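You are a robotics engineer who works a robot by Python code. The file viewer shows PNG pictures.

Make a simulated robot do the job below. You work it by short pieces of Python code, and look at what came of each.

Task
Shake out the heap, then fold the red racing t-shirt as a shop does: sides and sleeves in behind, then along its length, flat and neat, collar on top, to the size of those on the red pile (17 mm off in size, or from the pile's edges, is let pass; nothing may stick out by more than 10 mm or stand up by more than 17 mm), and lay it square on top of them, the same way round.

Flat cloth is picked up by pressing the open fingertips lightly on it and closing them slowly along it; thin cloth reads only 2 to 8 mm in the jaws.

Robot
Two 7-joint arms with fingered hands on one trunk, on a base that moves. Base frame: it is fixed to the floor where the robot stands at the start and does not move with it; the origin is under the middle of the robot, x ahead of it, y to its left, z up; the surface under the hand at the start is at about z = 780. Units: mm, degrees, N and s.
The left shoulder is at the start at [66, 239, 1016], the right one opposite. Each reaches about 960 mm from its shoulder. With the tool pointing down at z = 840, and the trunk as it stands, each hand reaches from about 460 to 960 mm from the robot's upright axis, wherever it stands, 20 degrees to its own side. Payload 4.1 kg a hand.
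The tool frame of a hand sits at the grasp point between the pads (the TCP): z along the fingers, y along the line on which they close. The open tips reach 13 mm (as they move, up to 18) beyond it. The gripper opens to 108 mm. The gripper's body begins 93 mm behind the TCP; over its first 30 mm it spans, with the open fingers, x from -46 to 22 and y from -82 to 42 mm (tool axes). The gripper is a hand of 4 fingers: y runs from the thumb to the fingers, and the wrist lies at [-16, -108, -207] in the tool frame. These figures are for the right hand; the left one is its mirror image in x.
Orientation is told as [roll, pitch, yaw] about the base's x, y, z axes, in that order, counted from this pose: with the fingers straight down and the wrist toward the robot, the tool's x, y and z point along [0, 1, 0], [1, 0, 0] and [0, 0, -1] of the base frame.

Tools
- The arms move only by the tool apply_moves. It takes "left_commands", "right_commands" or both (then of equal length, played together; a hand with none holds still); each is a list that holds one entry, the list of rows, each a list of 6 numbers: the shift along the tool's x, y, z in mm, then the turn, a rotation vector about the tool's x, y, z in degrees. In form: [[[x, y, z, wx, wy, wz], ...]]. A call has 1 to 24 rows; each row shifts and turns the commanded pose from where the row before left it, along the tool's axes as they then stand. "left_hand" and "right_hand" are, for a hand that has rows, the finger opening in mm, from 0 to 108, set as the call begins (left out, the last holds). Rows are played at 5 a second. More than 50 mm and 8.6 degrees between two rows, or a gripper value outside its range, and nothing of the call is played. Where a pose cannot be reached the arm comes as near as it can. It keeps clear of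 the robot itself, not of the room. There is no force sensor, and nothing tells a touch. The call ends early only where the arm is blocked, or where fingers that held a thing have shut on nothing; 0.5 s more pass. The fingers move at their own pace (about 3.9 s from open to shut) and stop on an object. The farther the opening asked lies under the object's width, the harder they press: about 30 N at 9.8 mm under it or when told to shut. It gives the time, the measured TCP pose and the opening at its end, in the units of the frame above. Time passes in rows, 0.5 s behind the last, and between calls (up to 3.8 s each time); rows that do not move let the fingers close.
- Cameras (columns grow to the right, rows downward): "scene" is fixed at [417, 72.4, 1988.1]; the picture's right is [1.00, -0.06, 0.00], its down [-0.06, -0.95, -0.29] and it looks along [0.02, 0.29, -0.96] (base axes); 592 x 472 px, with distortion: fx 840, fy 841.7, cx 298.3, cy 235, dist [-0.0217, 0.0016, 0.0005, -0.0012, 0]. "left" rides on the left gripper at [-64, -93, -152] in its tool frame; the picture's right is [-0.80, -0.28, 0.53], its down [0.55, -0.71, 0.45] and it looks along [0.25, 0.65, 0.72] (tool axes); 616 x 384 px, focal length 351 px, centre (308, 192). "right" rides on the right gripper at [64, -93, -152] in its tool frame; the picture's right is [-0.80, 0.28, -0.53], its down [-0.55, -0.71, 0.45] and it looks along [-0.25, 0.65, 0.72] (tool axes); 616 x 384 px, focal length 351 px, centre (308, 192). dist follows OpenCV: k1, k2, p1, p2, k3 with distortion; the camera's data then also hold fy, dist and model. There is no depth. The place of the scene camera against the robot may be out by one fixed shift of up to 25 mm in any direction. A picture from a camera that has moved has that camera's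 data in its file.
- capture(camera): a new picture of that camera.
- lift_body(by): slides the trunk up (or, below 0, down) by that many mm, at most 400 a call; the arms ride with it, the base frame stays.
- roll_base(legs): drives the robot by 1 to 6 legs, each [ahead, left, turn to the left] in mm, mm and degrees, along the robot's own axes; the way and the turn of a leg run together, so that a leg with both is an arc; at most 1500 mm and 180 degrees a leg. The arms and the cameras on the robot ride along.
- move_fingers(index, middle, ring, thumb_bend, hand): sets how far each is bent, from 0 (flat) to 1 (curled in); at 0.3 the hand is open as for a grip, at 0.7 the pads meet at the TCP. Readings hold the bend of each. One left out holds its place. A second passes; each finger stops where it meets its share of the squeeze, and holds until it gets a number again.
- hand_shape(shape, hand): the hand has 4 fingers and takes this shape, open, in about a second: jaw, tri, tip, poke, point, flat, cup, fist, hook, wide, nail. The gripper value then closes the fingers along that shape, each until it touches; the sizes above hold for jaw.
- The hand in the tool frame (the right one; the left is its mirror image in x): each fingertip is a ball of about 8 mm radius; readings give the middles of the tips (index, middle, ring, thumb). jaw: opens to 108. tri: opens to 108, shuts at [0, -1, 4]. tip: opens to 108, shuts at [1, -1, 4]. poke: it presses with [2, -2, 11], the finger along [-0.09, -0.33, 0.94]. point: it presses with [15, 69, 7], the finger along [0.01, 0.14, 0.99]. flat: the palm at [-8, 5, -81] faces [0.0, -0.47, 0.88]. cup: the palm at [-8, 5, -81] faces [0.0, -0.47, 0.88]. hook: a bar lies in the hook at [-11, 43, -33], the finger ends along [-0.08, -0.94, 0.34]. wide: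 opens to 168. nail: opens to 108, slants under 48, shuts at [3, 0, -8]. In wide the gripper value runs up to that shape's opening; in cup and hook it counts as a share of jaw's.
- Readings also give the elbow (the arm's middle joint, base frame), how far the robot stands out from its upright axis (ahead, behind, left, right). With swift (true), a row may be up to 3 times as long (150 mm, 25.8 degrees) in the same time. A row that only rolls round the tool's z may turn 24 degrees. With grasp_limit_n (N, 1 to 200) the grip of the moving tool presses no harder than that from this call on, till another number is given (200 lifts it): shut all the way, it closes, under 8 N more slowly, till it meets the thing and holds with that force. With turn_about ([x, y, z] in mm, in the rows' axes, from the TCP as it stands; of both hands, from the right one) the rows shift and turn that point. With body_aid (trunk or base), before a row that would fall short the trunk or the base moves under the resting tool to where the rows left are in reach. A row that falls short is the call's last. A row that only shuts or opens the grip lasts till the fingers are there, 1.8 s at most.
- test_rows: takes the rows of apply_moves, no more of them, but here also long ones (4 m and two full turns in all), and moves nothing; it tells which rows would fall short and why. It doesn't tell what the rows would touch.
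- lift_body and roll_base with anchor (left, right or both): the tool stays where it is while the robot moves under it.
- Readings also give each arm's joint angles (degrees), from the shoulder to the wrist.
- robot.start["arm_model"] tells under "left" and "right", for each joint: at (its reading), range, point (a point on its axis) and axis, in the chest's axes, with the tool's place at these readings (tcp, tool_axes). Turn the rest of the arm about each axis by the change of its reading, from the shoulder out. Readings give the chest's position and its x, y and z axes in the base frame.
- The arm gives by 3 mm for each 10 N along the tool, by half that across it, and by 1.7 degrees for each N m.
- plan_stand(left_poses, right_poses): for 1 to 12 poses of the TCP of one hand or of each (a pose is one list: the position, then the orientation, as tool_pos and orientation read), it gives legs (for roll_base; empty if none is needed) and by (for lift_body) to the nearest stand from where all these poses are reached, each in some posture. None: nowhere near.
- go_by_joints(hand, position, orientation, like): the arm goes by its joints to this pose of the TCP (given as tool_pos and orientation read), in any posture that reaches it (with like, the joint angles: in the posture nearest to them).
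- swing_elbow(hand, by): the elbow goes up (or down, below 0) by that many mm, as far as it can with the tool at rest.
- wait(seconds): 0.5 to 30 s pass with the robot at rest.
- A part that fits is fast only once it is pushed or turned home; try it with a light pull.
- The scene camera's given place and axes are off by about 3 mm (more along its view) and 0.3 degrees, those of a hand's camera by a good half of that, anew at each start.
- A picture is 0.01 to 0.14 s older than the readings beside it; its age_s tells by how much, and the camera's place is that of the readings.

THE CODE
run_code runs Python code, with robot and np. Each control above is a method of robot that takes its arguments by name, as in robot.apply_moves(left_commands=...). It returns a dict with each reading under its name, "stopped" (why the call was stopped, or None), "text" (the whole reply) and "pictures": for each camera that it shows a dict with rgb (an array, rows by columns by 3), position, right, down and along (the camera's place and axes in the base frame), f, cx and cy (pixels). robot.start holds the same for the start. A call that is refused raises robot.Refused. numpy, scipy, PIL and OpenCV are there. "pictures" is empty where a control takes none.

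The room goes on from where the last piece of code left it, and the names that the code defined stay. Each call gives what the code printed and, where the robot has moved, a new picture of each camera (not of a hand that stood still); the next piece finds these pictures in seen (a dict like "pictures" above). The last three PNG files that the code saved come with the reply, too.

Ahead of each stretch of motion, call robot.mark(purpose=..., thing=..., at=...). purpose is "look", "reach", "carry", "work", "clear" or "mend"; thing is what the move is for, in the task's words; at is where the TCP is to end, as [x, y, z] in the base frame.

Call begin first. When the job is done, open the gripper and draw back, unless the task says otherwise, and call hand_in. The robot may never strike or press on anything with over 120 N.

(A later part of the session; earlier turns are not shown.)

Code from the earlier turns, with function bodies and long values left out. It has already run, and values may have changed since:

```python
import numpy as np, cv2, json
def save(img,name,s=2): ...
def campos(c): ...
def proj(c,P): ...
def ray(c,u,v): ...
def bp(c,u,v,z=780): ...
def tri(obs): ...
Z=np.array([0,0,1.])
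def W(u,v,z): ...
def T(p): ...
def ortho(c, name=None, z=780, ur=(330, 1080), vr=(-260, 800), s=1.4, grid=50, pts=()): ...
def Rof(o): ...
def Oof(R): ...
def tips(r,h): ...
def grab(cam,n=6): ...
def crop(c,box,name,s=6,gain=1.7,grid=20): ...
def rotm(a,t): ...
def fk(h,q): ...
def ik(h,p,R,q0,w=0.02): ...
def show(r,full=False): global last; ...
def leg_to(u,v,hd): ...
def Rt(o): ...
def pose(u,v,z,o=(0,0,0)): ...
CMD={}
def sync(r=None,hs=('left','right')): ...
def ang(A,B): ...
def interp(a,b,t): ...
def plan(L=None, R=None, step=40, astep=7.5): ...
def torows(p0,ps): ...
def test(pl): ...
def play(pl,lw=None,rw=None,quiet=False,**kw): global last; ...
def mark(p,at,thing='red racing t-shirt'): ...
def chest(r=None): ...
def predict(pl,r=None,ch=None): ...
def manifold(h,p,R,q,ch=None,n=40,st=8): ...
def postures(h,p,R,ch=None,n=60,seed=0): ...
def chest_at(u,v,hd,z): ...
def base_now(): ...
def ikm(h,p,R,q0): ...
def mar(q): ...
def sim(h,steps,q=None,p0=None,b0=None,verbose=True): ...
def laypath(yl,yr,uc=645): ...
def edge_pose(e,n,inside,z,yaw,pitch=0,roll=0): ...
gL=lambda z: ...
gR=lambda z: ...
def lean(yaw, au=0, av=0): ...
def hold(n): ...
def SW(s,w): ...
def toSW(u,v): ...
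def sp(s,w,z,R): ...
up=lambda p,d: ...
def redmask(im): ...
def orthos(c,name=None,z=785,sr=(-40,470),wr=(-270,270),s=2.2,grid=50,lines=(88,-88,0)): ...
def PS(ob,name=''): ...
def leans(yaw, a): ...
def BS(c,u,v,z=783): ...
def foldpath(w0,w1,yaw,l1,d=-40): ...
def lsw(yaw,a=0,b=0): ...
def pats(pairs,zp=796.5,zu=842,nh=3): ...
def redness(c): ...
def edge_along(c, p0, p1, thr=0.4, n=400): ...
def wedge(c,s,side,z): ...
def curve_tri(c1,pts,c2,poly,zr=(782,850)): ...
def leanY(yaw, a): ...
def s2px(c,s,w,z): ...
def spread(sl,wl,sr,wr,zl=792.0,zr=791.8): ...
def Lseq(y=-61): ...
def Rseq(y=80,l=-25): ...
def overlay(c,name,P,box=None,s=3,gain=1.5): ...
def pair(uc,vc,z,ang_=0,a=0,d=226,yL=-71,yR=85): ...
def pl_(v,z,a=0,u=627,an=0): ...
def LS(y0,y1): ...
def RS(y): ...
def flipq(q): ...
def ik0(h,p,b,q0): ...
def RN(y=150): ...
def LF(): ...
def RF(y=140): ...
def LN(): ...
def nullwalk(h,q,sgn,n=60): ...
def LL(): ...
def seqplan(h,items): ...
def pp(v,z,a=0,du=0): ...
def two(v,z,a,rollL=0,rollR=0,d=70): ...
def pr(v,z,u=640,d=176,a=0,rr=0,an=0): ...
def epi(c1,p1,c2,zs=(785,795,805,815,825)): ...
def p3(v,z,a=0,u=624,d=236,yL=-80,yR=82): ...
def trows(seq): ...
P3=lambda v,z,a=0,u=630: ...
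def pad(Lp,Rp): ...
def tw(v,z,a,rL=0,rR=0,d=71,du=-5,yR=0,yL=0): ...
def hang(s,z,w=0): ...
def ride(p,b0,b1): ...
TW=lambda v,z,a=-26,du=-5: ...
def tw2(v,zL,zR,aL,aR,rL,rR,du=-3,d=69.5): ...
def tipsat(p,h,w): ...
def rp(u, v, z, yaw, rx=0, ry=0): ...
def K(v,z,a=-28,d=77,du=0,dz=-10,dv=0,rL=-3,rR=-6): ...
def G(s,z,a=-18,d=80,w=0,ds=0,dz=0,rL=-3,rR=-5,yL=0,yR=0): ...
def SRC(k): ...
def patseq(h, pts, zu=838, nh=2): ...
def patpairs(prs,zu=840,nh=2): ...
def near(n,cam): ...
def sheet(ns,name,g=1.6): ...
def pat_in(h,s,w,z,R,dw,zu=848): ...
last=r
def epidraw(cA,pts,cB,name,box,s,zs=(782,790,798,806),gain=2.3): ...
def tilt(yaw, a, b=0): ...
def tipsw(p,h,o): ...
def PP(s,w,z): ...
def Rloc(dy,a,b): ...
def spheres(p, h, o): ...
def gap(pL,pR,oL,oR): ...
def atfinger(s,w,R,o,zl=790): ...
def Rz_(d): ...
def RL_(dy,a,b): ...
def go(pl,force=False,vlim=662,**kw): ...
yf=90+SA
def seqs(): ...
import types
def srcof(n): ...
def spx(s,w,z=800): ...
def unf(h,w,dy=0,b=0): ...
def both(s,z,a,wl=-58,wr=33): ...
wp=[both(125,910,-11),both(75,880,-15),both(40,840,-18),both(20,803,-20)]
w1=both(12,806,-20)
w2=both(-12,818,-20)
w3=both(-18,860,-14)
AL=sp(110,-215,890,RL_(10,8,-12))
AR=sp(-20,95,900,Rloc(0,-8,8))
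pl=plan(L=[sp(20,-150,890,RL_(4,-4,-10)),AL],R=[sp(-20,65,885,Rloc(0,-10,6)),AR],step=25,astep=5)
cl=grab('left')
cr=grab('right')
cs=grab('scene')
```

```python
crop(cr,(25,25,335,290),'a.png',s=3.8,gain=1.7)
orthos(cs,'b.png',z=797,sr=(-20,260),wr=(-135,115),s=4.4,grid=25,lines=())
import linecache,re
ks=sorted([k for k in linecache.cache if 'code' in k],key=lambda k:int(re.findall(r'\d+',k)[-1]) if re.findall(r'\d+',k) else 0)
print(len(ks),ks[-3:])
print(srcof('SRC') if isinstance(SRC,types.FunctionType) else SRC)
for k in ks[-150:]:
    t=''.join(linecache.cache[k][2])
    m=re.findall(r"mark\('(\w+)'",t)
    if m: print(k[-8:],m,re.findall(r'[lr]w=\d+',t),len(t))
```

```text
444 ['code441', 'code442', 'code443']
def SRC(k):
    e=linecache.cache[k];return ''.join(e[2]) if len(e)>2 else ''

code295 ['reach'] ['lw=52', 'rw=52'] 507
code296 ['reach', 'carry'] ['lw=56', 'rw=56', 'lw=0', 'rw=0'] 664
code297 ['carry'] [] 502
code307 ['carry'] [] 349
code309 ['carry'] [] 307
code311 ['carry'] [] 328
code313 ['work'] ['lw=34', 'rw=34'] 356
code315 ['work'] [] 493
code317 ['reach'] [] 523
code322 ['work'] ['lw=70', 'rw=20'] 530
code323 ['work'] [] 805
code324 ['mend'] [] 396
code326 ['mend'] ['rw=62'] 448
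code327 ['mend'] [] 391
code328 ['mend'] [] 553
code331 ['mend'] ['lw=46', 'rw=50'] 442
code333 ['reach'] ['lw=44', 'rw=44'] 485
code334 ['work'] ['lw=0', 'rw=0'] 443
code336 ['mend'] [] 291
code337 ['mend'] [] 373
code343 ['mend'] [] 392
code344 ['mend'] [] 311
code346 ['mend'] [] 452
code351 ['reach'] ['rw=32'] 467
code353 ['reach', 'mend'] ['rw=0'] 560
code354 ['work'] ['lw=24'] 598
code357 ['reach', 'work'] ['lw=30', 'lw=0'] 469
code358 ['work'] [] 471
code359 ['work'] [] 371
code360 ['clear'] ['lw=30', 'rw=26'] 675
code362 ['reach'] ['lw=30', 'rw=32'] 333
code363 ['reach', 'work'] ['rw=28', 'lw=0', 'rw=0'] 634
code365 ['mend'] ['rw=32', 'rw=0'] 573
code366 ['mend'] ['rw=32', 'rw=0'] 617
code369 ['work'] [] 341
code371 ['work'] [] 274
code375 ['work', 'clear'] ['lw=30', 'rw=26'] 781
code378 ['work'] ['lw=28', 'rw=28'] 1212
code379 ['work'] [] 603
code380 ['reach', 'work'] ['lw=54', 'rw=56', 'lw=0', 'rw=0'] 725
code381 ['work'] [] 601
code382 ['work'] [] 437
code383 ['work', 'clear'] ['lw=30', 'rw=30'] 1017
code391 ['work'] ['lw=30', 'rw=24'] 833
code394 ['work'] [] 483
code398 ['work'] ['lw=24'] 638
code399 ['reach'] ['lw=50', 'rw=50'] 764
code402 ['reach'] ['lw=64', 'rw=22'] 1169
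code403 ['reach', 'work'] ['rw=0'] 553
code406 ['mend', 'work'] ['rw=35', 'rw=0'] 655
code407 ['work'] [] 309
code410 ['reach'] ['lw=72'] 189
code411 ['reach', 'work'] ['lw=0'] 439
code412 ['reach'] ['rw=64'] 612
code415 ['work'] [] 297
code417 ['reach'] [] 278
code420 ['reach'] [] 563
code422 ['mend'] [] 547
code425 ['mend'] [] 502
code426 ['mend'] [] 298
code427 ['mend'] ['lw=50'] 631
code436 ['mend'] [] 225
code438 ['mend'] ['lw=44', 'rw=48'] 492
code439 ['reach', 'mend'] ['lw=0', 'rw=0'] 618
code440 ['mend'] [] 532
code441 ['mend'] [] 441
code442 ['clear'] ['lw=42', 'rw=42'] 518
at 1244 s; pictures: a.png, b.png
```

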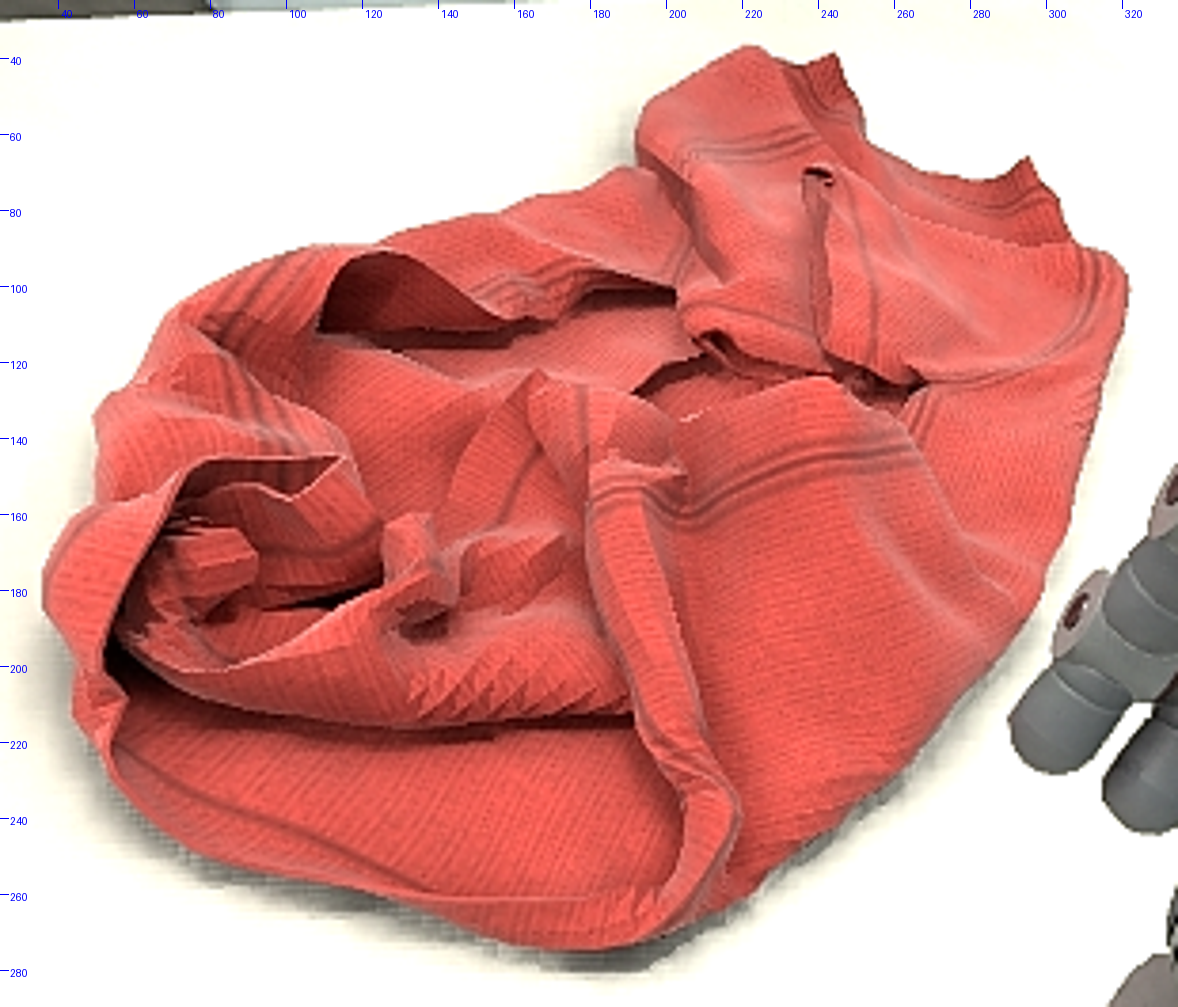

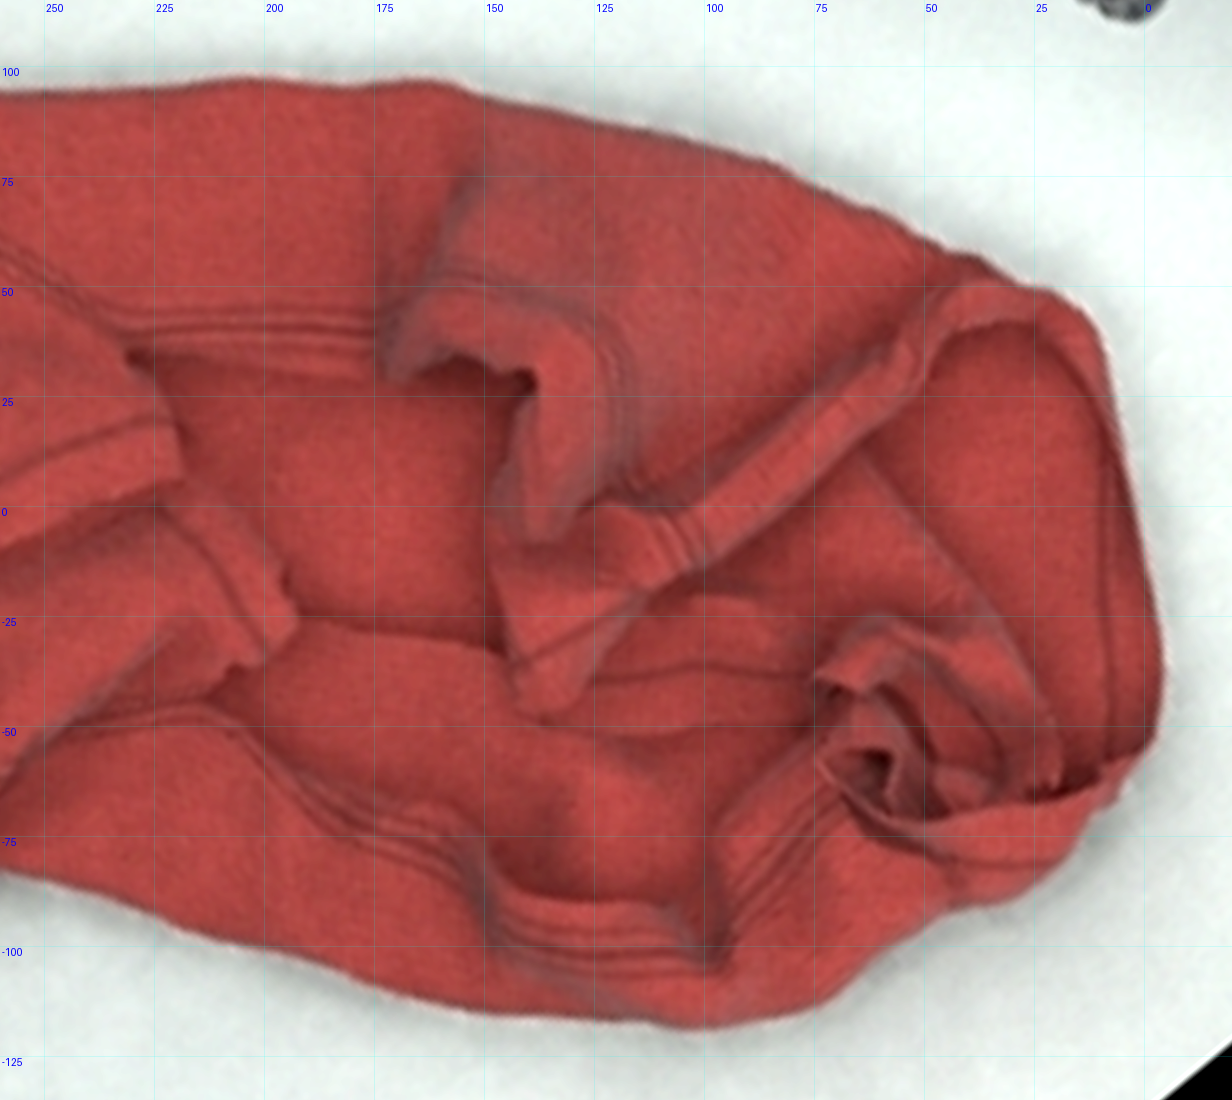

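```python
def opx(x,y,sr1,wr1,s,z): return spx(sr1-x/s,wr1-y/s,z)
O=lambda x,y:opx(x,y,260,115,4.4,797)
R_=lambda x,y:(25+x/3.8-.5,25+y/3.8-.5)
for nm,a,b in [('far seam x hem edge',(690,570),(590,490)),('far tip',(745,715),(538,372)),('far band bend',(925,385),(690,790)),('far hump',(535,375),(830,378)),('near corner',(818,757),(342,458)),('near front hem',(920,818),(185,470)),('front hem near end',(1100,770),(105,690)),('back crumple',(818,682),(425,515)),('near seam arch',(600,905),(385,252)),('near seam valley',(715,965),(320,335))]:
    PS([(cs,*O(*a)),(cr,*R_(*b))],nm)
orthos(cs,'a.png',z=810,sr=(0,170),wr=(-110,70),s=6.5,grid=10,lines=())
crop(cr,(130,110,240,200),'b.png',s=10,gain=1.7,grid=10)
```

```text
far seam x hem edge [103.2 -16.8] [617.1   4.2 808.4] [[0.0, -0.0], [-0.1, 0.0]]
far tip [ 96. -44.] [595.4 -13.8 834.4] [[1.6, -7.9], [-14.2, -1.4]]
far band bend [50.8 34. ] [685.2 -21.8 788.3] [[1.0, -3.0], [-5.5, -0.3]]
far hump [137.2  19. ] [635.2  50.2 846.3] [[0.3, -0.7], [-1.1, -0.2]]
near corner [ 74.2 -59.8] [590.3 -40.2 811.5] [[0.0, 0.3], [0.6, 0.0]]
near front hem [ 50.3 -75.4] [586.2 -68.4 815.5] [[0.1, 1.6], [3.3, -0.1]]
front hem near end [  9.1 -61.4] [616.3 -99.9 799.1] [[0.1, 1.1], [2.6, -0.3]]
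back crumple [ 74.5 -41.3] [607.  -32.1 806.2] [[0.1, -0.3], [-0.5, 0.0]]
near seam arch [125.9 -89.7] [541.4  -5.9 821.2] [[0.4, -3.7], [-6.4, -0.6]]
near seam valley [103.5 -96.4] [544.7 -29.  805.1] [[0.6, -7.8], [-13.9, -0.9]]
at 1244 s; pictures: a.png, b.png
```

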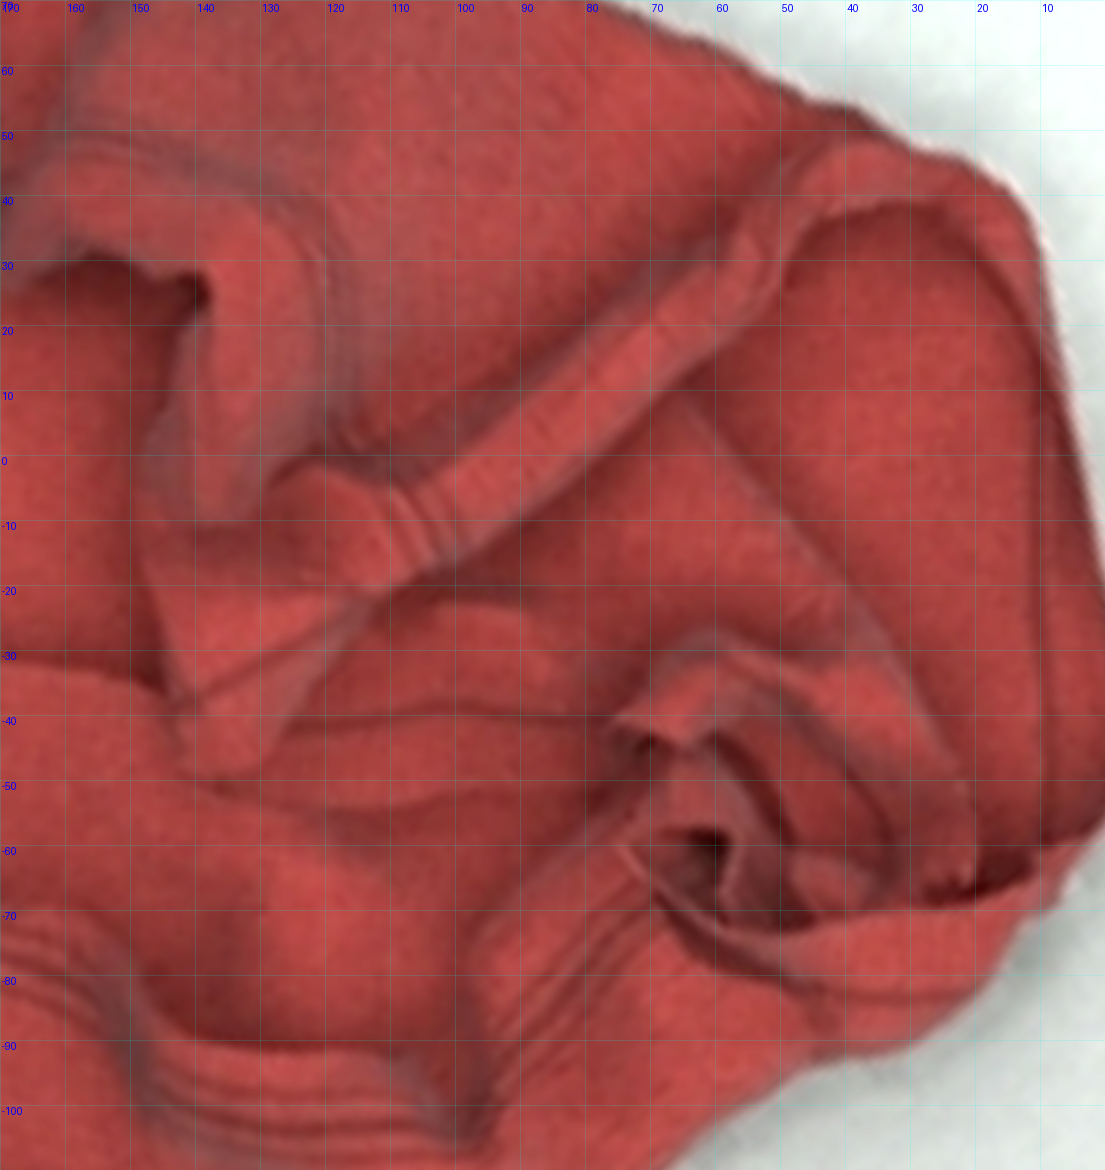

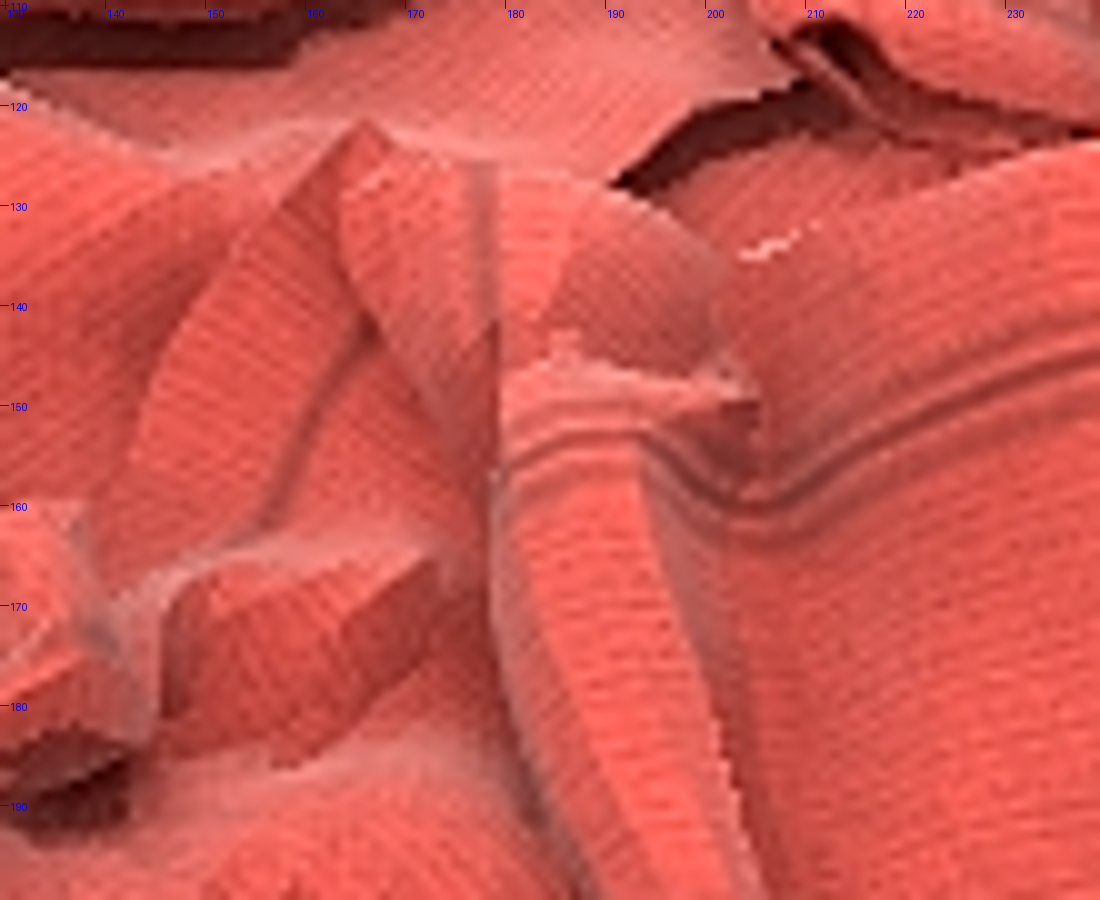

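```python
GR=sp(106,-11,809.5,lean(yf-50))
print(tipsw(GR,'right',26))
mark('mend',GR)
pl=plan(R=[sp(60,25,875,lean(yf-30)),up(GR,30)],step=25)
predict(pl);r=go(pl,rw=26)
cr=grab('right');cs=grab('scene')
overlay(cr,'a.png',tips(last,'right')-Z*30,box=(130,130,420,384),s=4,gain=1.6)
print(np.round([[*toSW(*T(x)[:2]),x[2]] for x in tips(r,'right')],1))
```

```text
[[126.0, -1.0, 805.5], [112.0, 12.0, 805.5], [98.0, 23.0, 809.5], [91.0, -27.0, 806.7]]
right q [  96.   52. -147.  121.  -22.  -34.  134.] elbow [ 677. -266. 1323.] vmax -266.0 zmin 1189.0 err 0.0
t=1246.2 stopped=None
 left: uvz=[434.3 -72.8 891.2] rpy_t=[ 12.3  -8.5 -53.8] w=42.5 q=[61.6, 19.7, -102.3, 136.1, 4.9, -69.9, 54.7] el=[ 333.  357. 1062.]
 right: uvz=[620.9  10.2 841.5] rpy_t=[-0.3  0.2 64.8] w=25.2 q=[95.8, 53.1, -146.9, 121.5, -21.5, -34.1, 133.2] el=[ 673. -267. 1326.]
 base uv=[102. -96.] hd=29.2 chest z=1234.8
 err {'right': [-0.2, 1.0, 2.0]}
[[ 1.277e+02 -7.000e-01  8.378e+02]
 [ 1.123e+02  1.190e+01  8.369e+02]
 [ 9.920e+01  2.420e+01  8.415e+02]
 [ 9.270e+01 -2.700e+01  8.391e+02]]
at 1246 s; pictures: scene, right, a.png
```

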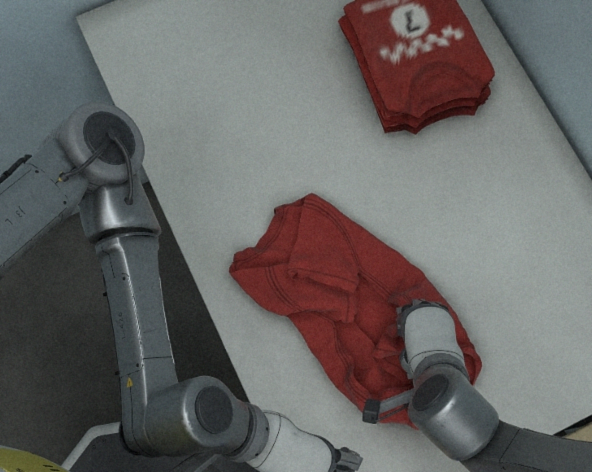

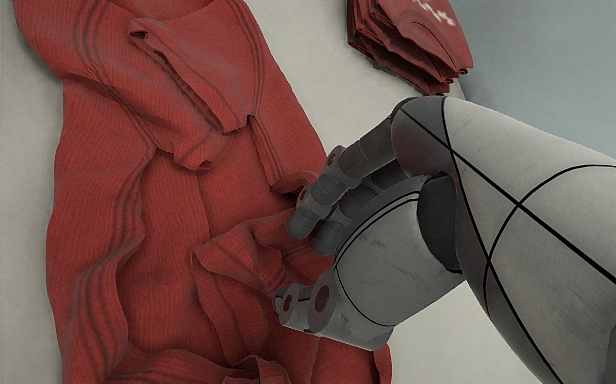

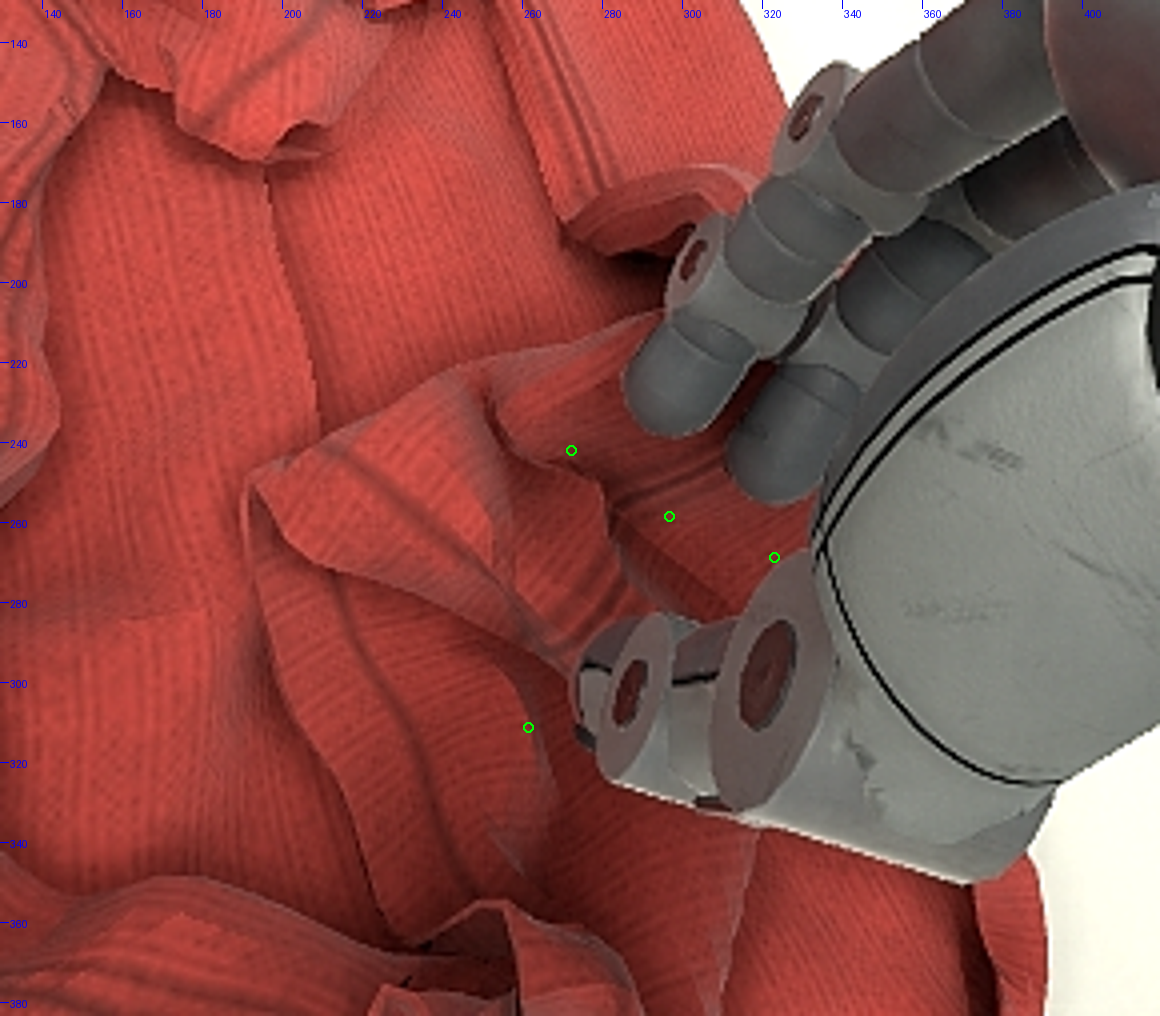

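```python
GR=sp(102.5,-8,808,lean(yf-50))
mark('mend',GR)
go(plan(R=[up(GR,12),GR],step=[10,5]),rw=22,quiet=True)
play({'right':[CMD['right']]*6},rw=0,quiet=True)
U1=sp(92,0,850,lean(yf-44))
r=go(plan(R=[up(GR,10),U1],step=10))
cr=grab('right');cs=grab('scene')
crop(cr,(130,130,420,384),'a.png',s=4,gain=1.6)
```

```text
t=1252.6 stopped=None
 left: uvz=[434.5 -73.7 891.3] rpy_t=[ 12.3  -8.5 -53.8] w=42.5 q=[61.6, 19.8, -102.3, 136.1, 4.9, -69.8, 54.7] el=[ 333.  357. 1062.]
 right: uvz=[636.2   2.3 851.8] rpy_t=[ 0.1  0.1 70.9] w=0.0 q=[86.7, 63.5, -133.1, 121.7, -10.5, -25.9, 107.4] el=[ 667. -341. 1296.]
 base uv=[102. -96.] hd=29.2 chest z=1235.1
 err {'right': [-0.8, 1.2, 1.8]}
at 1253 s; pictures: scene, right, a.png
```

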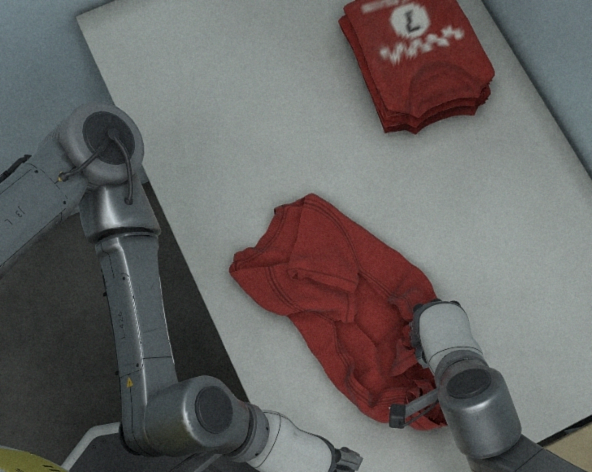

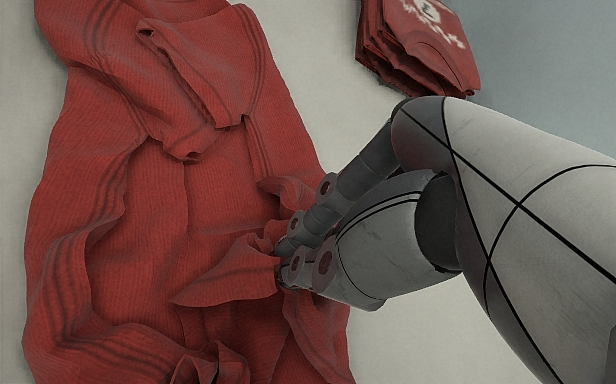

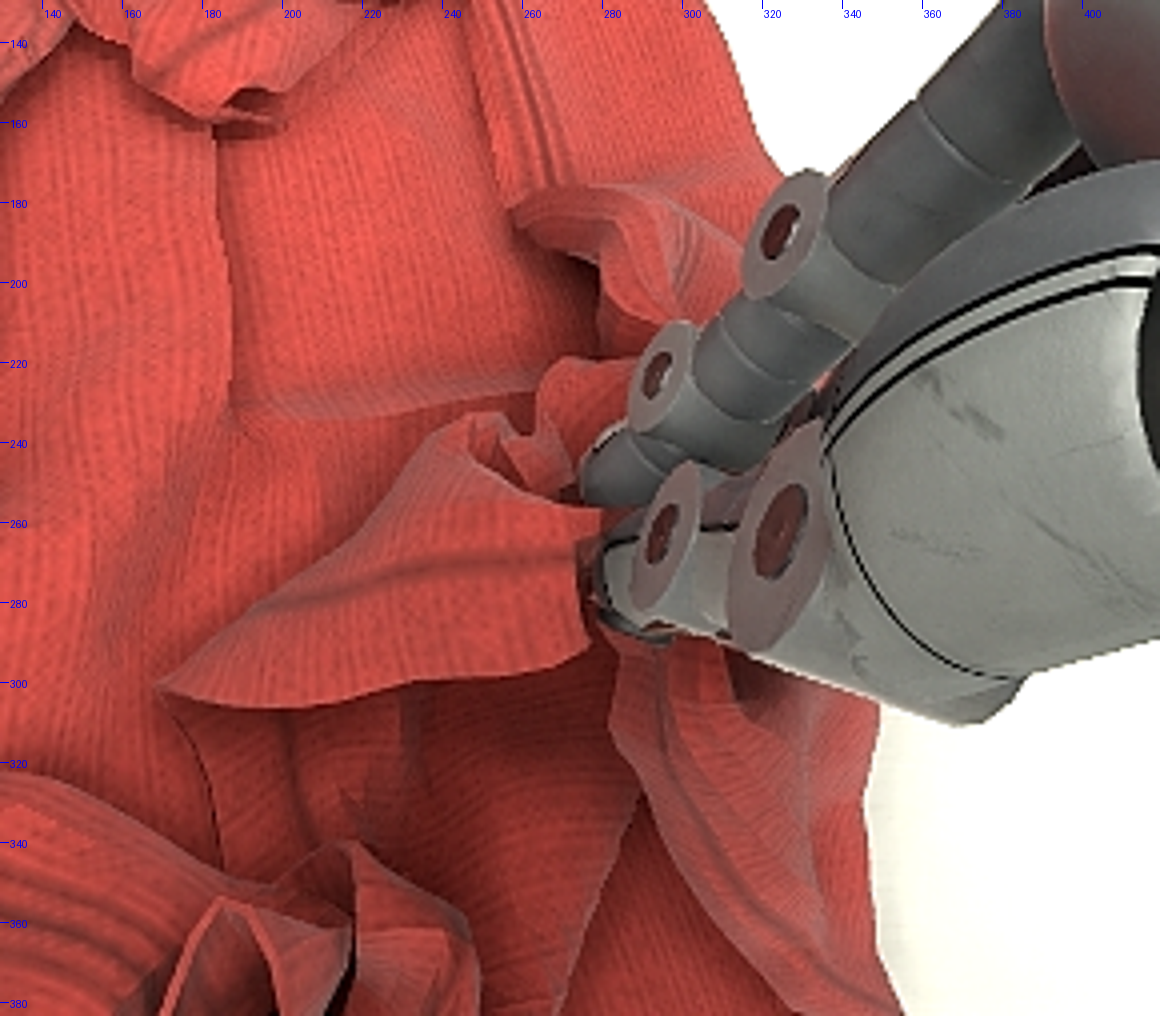

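```python
Rw=[sp(70,35,872,lean(yf-34)),sp(45,85,868,lean(yf-22)),sp(28,128,838,lean(yf-12))]
mark('mend',Rw[-1])
pl=plan(R=Rw,step=18,astep=5);predict(pl);r=go(pl)
cr=grab('right');cs=grab('scene')
orthos(cs,'b.png',z=800,sr=(-30,270),wr=(-135,175),s=3.7,grid=25,lines=())
```

```text
right q [  78.   60. -120.   81.  -10.   28.   80.] elbow [ 675. -331. 1248.] vmax -331.0 zmin 1248.0 err 0.0
t=1255.4 stopped=None
 left: uvz=[434.7 -73.6 891.1] rpy_t=[ 12.3  -8.4 -53.8] w=42.5 q=[61.5, 19.7, -102.3, 136.2, 4.8, -70.0, 54.7] el=[ 333.  357. 1062.]
 right: uvz=[779.9  -2.  839.1] rpy_t=[0.000e+00 1.000e-01 1.029e+02] w=0.0 q=[78.7, 60.4, -120.1, 81.6, -10.9, 28.1, 80.6] el=[ 672. -332. 1253.]
 base uv=[102. -96.] hd=29.2 chest z=1235.1
 err {'right': [-0.1, 0.9, 1.1]}
at 1256 s; pictures: scene, right, b.png
```

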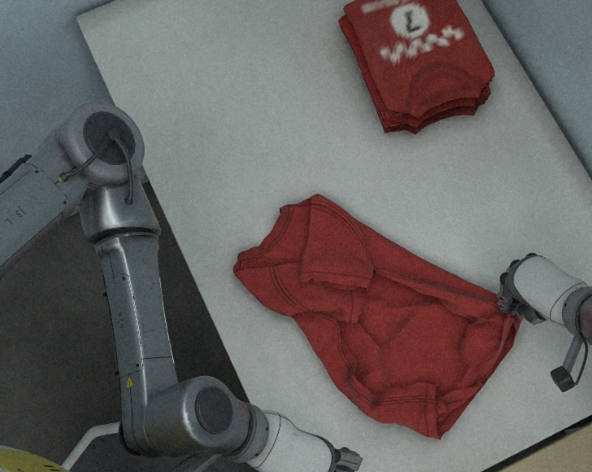

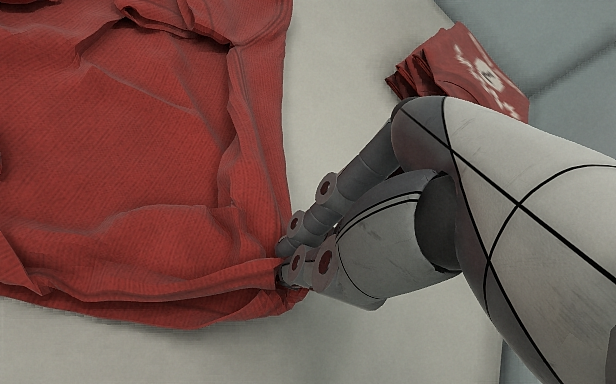

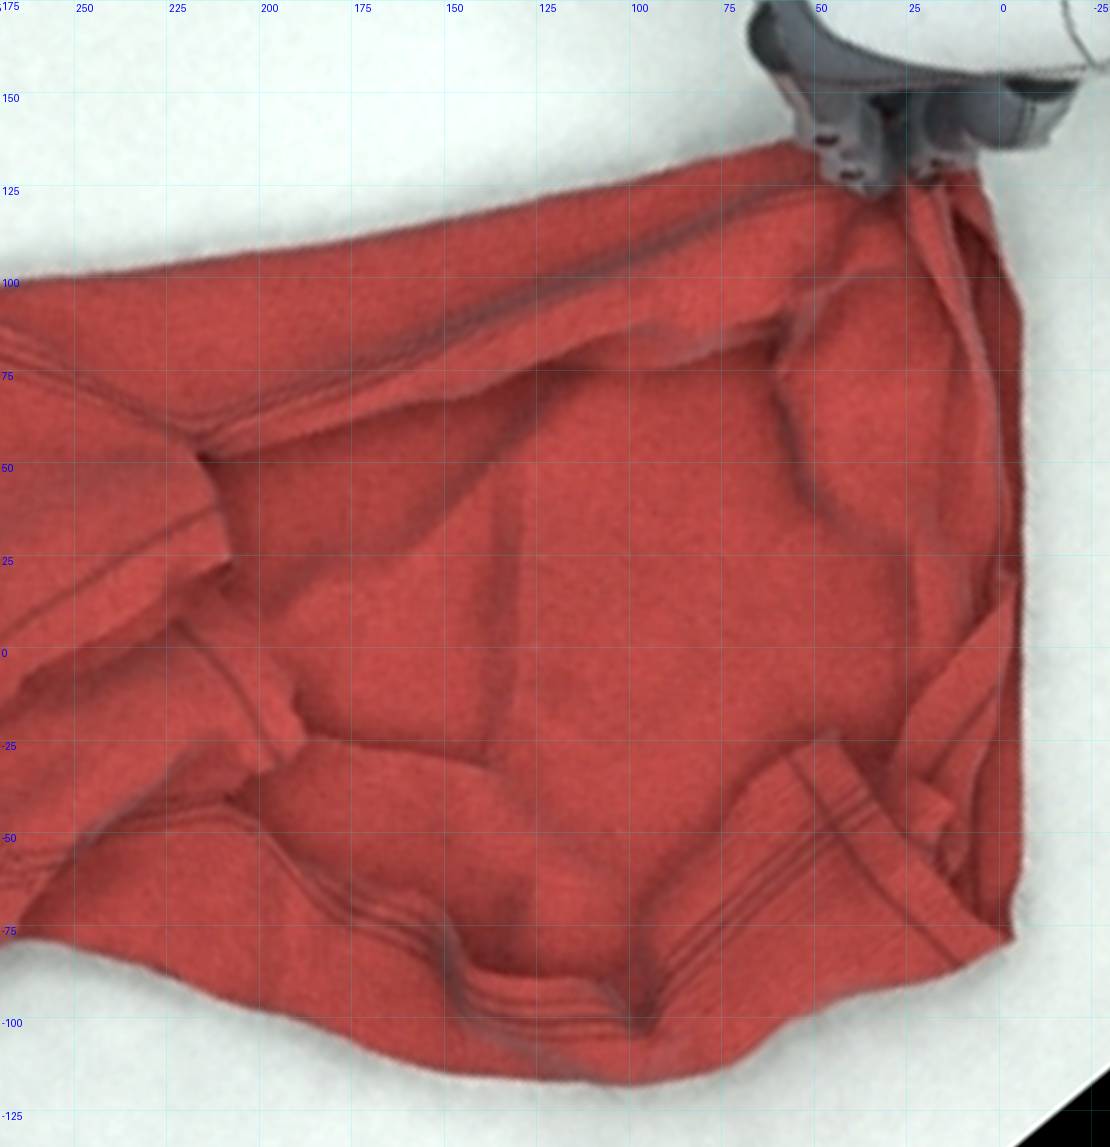

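```python
print(orthos(cs,'a.png',z=792,sr=(-30,420),wr=(-150,175),s=2.7,grid=25,lines=()))
for nm,b in [('near corner tip',None)]: pass
cl=grab('left')
crop(cr,(0,0,330,340),'b.png',s=3,gain=1.6)
```

```text
{10: (-85, 131), 40: (-92, 126), 70: (-110, 136), 100: (-117, 128), 130: (-115, 122), 160: (-111, 115), 190: (-99, 110), 220: (-89, 106), 250: (-80, 102), 280: (-83, 99), 310: (-89, 99), 340: (-87, 96), 370: (-82, 60)}
at 1256 s; pictures: a.png, b.png
```

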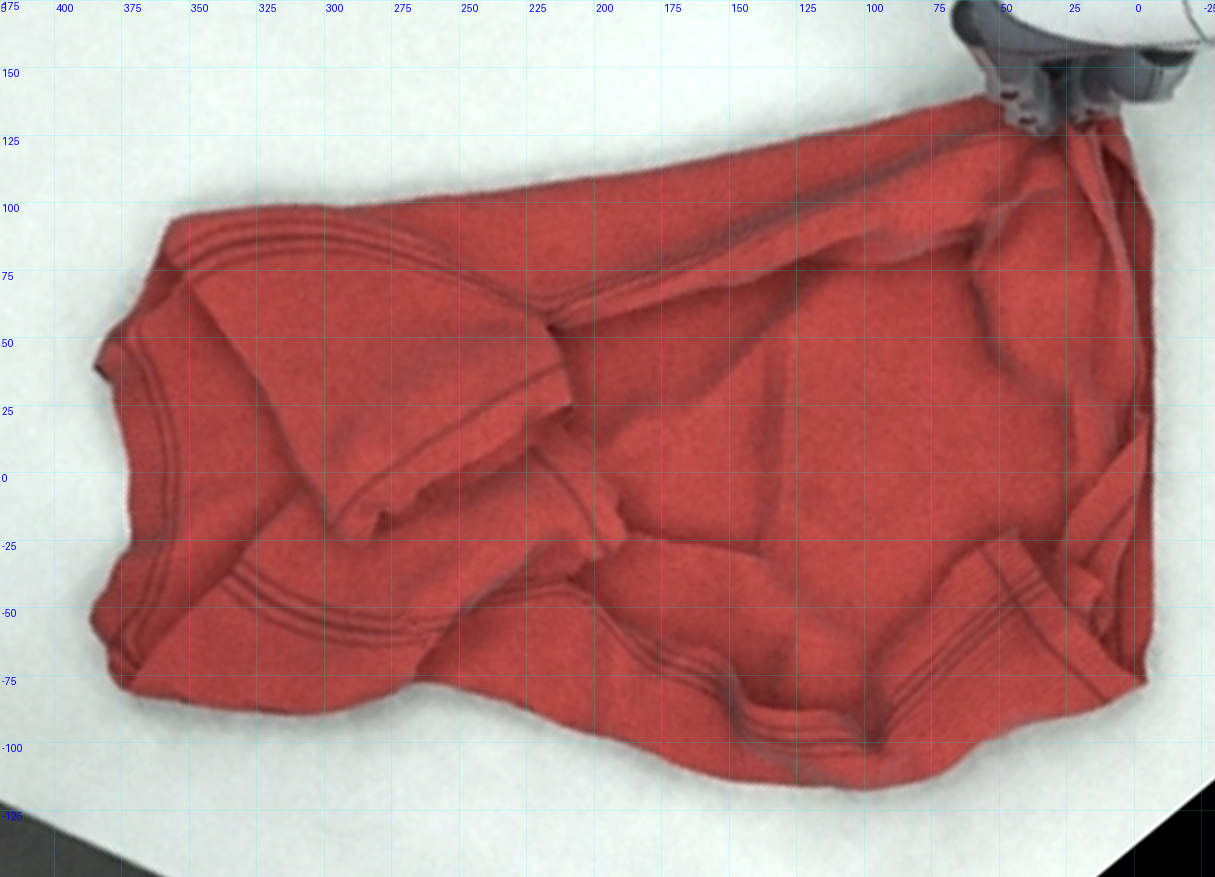

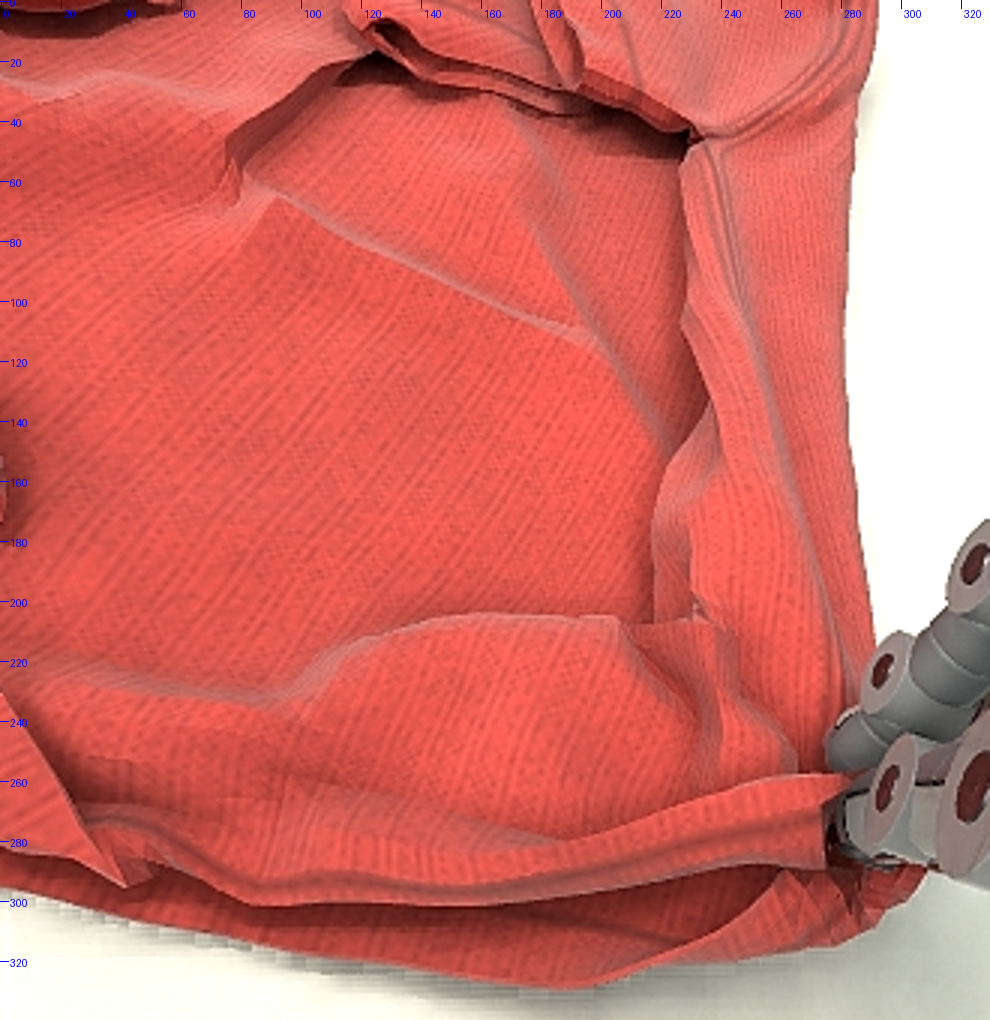

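```python
for y in (10,25,40,58,-90,-110):
    print(y)
    q,res=sim('left',[(sp(180,-130,900,lean((y-54)/2,-6)),None),(sp(250,8,850,lean(y)),None),(sp(250,8,803,lean(y)),None),(sp(265,-38,820,lean(y)),None),(sp(122,-97,805,lean(y)),None)],verbose=(y in(25,40,58)))
    print(q.round(0),np.round(res,0).tolist())
Rr=lambda x,y:(x/3-.5,y/3-.5)
O2=lambda x,y:opx(x,y,420,175,2.7,792)
PS([(cs,*O2(548,326)),(cr,*Rr(695,140))],'underarm')
PS([(cs,*O2(571,405)),(cr,*Rr(572,88))],'cuff low corner')
```

```text
10
[ 48.  11. -90. 112.   9. -92.  90.] [[0.0, 409.0, 7.0], [0.0, 420.0, 11.0], [0.0, 408.0, 32.0], [0.0, 422.0, 22.0], [0.0, 395.0, 23.0]]
25
  l [482.  26. 900.] q [ 54.  27. -90. 136.  10. -85.  74.] el [ 281.  394. 1041.] vmax 394 marg 7 err 0.0
  l [578. 148. 850.] q [ 50.  26. -78. 116.  16. -93.  90.] el [ 271.  388. 1023.] vmax 397 marg 11 err 0.0
  l [578. 148. 803.] q [ 47.  26. -81. 111.  12. -87.  91.] el [ 259.  381. 1006.] vmax 381 marg 28 err 0.0
  l [530. 142. 820.] q [ 45.  28. -82. 120.  10. -94.  92.] el [ 238.  393. 1000.] vmax 393 marg 21 err 0.0
  l [536. -12. 805.] q [  45.    6.  -88.  109.    7. -103.   99.] el [300. 265. 965.] vmax 363 marg 12 err 0.0
[  45.    6.  -88.  109.    7. -103.   99.] [[0.0, 394.0, 7.0], [0.0, 397.0, 11.0], [0.0, 381.0, 28.0], [0.0, 393.0, 21.0], [0.0, 363.0, 12.0]]
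40
  l [482.  26. 900.] q [ 51.  25. -88. 136.   7. -92.  78.] el [ 280.  377. 1021.] vmax 377 marg 8 err 0.0
  l [578. 148. 850.] q [  47.   20.  -74.  113.   13. -105.   97.] el [276. 351. 995.] vmax 376 marg 10 err 0.0
  l [578. 148. 803.] q [ 44.  20. -77. 107.  10. -99.  98.] el [264. 347. 981.] vmax 347 marg 16 err 0.0
  l [530. 142. 820.] q [  41.   22.  -78.  117.    8. -106.  100.] el [242. 357. 972.] vmax 357 marg 9 err 0.0
  l [536. -12. 805.] q [  42.    1.  -85.  104.    5. -113.  106.] el [295. 228. 949.] vmax 327 marg 2 err 0.0
[  42.    1.  -85.  104.    5. -113.  106.] [[0.0, 377.0, 8.0], [0.0, 376.0, 10.0], [0.0, 347.0, 16.0], [0.0, 357.0, 9.0], [0.0, 327.0, 2.0]]
58
  l [482.  26. 900.] q [  48.   21.  -87.  135.    5. -100.   82.] el [277. 354. 998.] vmax 365 marg 8 err 0.0
  l [578. 148. 850.] q [  50.   17.  -75.  109.   19. -115.  115.] el [ 304.  333. 1006.] vmax 350 marg 0 err 0.0
  l [578. 148. 803.] q [  48.   16.  -79.  104.   16. -109.  117.] el [293. 328. 993.] vmax 328 marg 6 err 0.0
  l [530. 142. 820.] q [  49.   20.  -83.  115.   19. -115.  124.] el [ 287.  351. 1004.] vmax 351 marg 0 err 0.0
  l [536. -12. 805.] q [  62.    0.  -95.  103.   35. -115.  144.] el [ 378.  233. 1042.] vmax 331 marg 0 err 0.0
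[  62.    0.  -95.  103.   35. -115.  144.] [[0.0, 365.0, 8.0], [0.0, 350.0, 0.0], [0.0, 328.0, 6.0], [0.0, 351.0, 0.0], [0.0, 331.0, 0.0]]
-90
[  81.   20. -102.  104.   92.  -29.  -28.] [[0.0, 428.0, 9.0], [0.0, 429.0, 21.0], [0.0, 414.0, 50.0], [0.0, 439.0, 39.0], [0.0, 420.0, 38.0]]
-110
[ 79.  16. -95.  95. 111. -46. -61.] [[0.0, 418.0, 9.0], [0.0, 419.0, 23.0], [0.0, 386.0, 44.0], [0.0, 418.0, 46.0], [0.0, 398.0, 39.0]]
underarm [216.7  54. ] [633.4 137.  797.8] [[0.4, -0.7], [-1.3, -0.3]]
cuff low corner [207.6  22.5] [608.7 115.5 799.5] [[-0.2, 0.5], [1.1, 0.2]]
at 1256 s; pictures: none, as the robot has not moved
```

```python
GL=sp(250,8,804,lean(30))
print(tipsw(GL,'left',30))
mark('mend',GL)
pl=plan(L=[sp(190,-100,885,lean(-10,-5)),sp(245,-5,855,lean(26)),up(GL,32)],step=[25,25,14],astep=6)
predict(pl);r=go(pl,lw=30)
cl=grab('left');cs=grab('scene')
overlay(cl,'a.png',tips(last,'left')-Z*32,box=(200,100,520,384),s=3.6,gain=1.8)
print(np.round([[*toSW(*T(x)[:2]),x[2]] for x in tips(r,'left')],1).tolist())
```

```text
[[243.0, 31.0, 800.0], [262.0, 30.0, 800.0], [280.0, 28.0, 804.0], [249.0, -15.0, 801.3]]
left q [ 49.  25. -78. 114.  14. -95.  93.] elbow [ 272.  377. 1011.] vmax 401.0 zmin 1011.0 err 0.0
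t=1259.7 stopped=None
 left: uvz=[577.3 146.9 836.8] rpy_t=[ 0.3 -0.1 29.9] w=30.6 q=[49.0, 24.3, -78.5, 114.7, 14.1, -96.5, 93.8] el=[ 272.  378. 1011.]
 right: uvz=[779.8  -2.1 839.5] rpy_t=[0.000e+00 1.000e-01 1.028e+02] w=0.0 q=[78.8, 60.5, -120.2, 81.8, -10.9, 27.9, 80.7] el=[ 672. -332. 1253.]
 base uv=[102. -96.] hd=29.2 chest z=1234.8
 err {'left': [-0.4, -0.9, 0.8]}
[[243.0, 29.7, 833.1], [261.4, 29.7, 832.6], [279.1, 27.9, 837.1], [248.8, -16.1, 833.7]]
at 1260 s; pictures: scene, left, a.png
```

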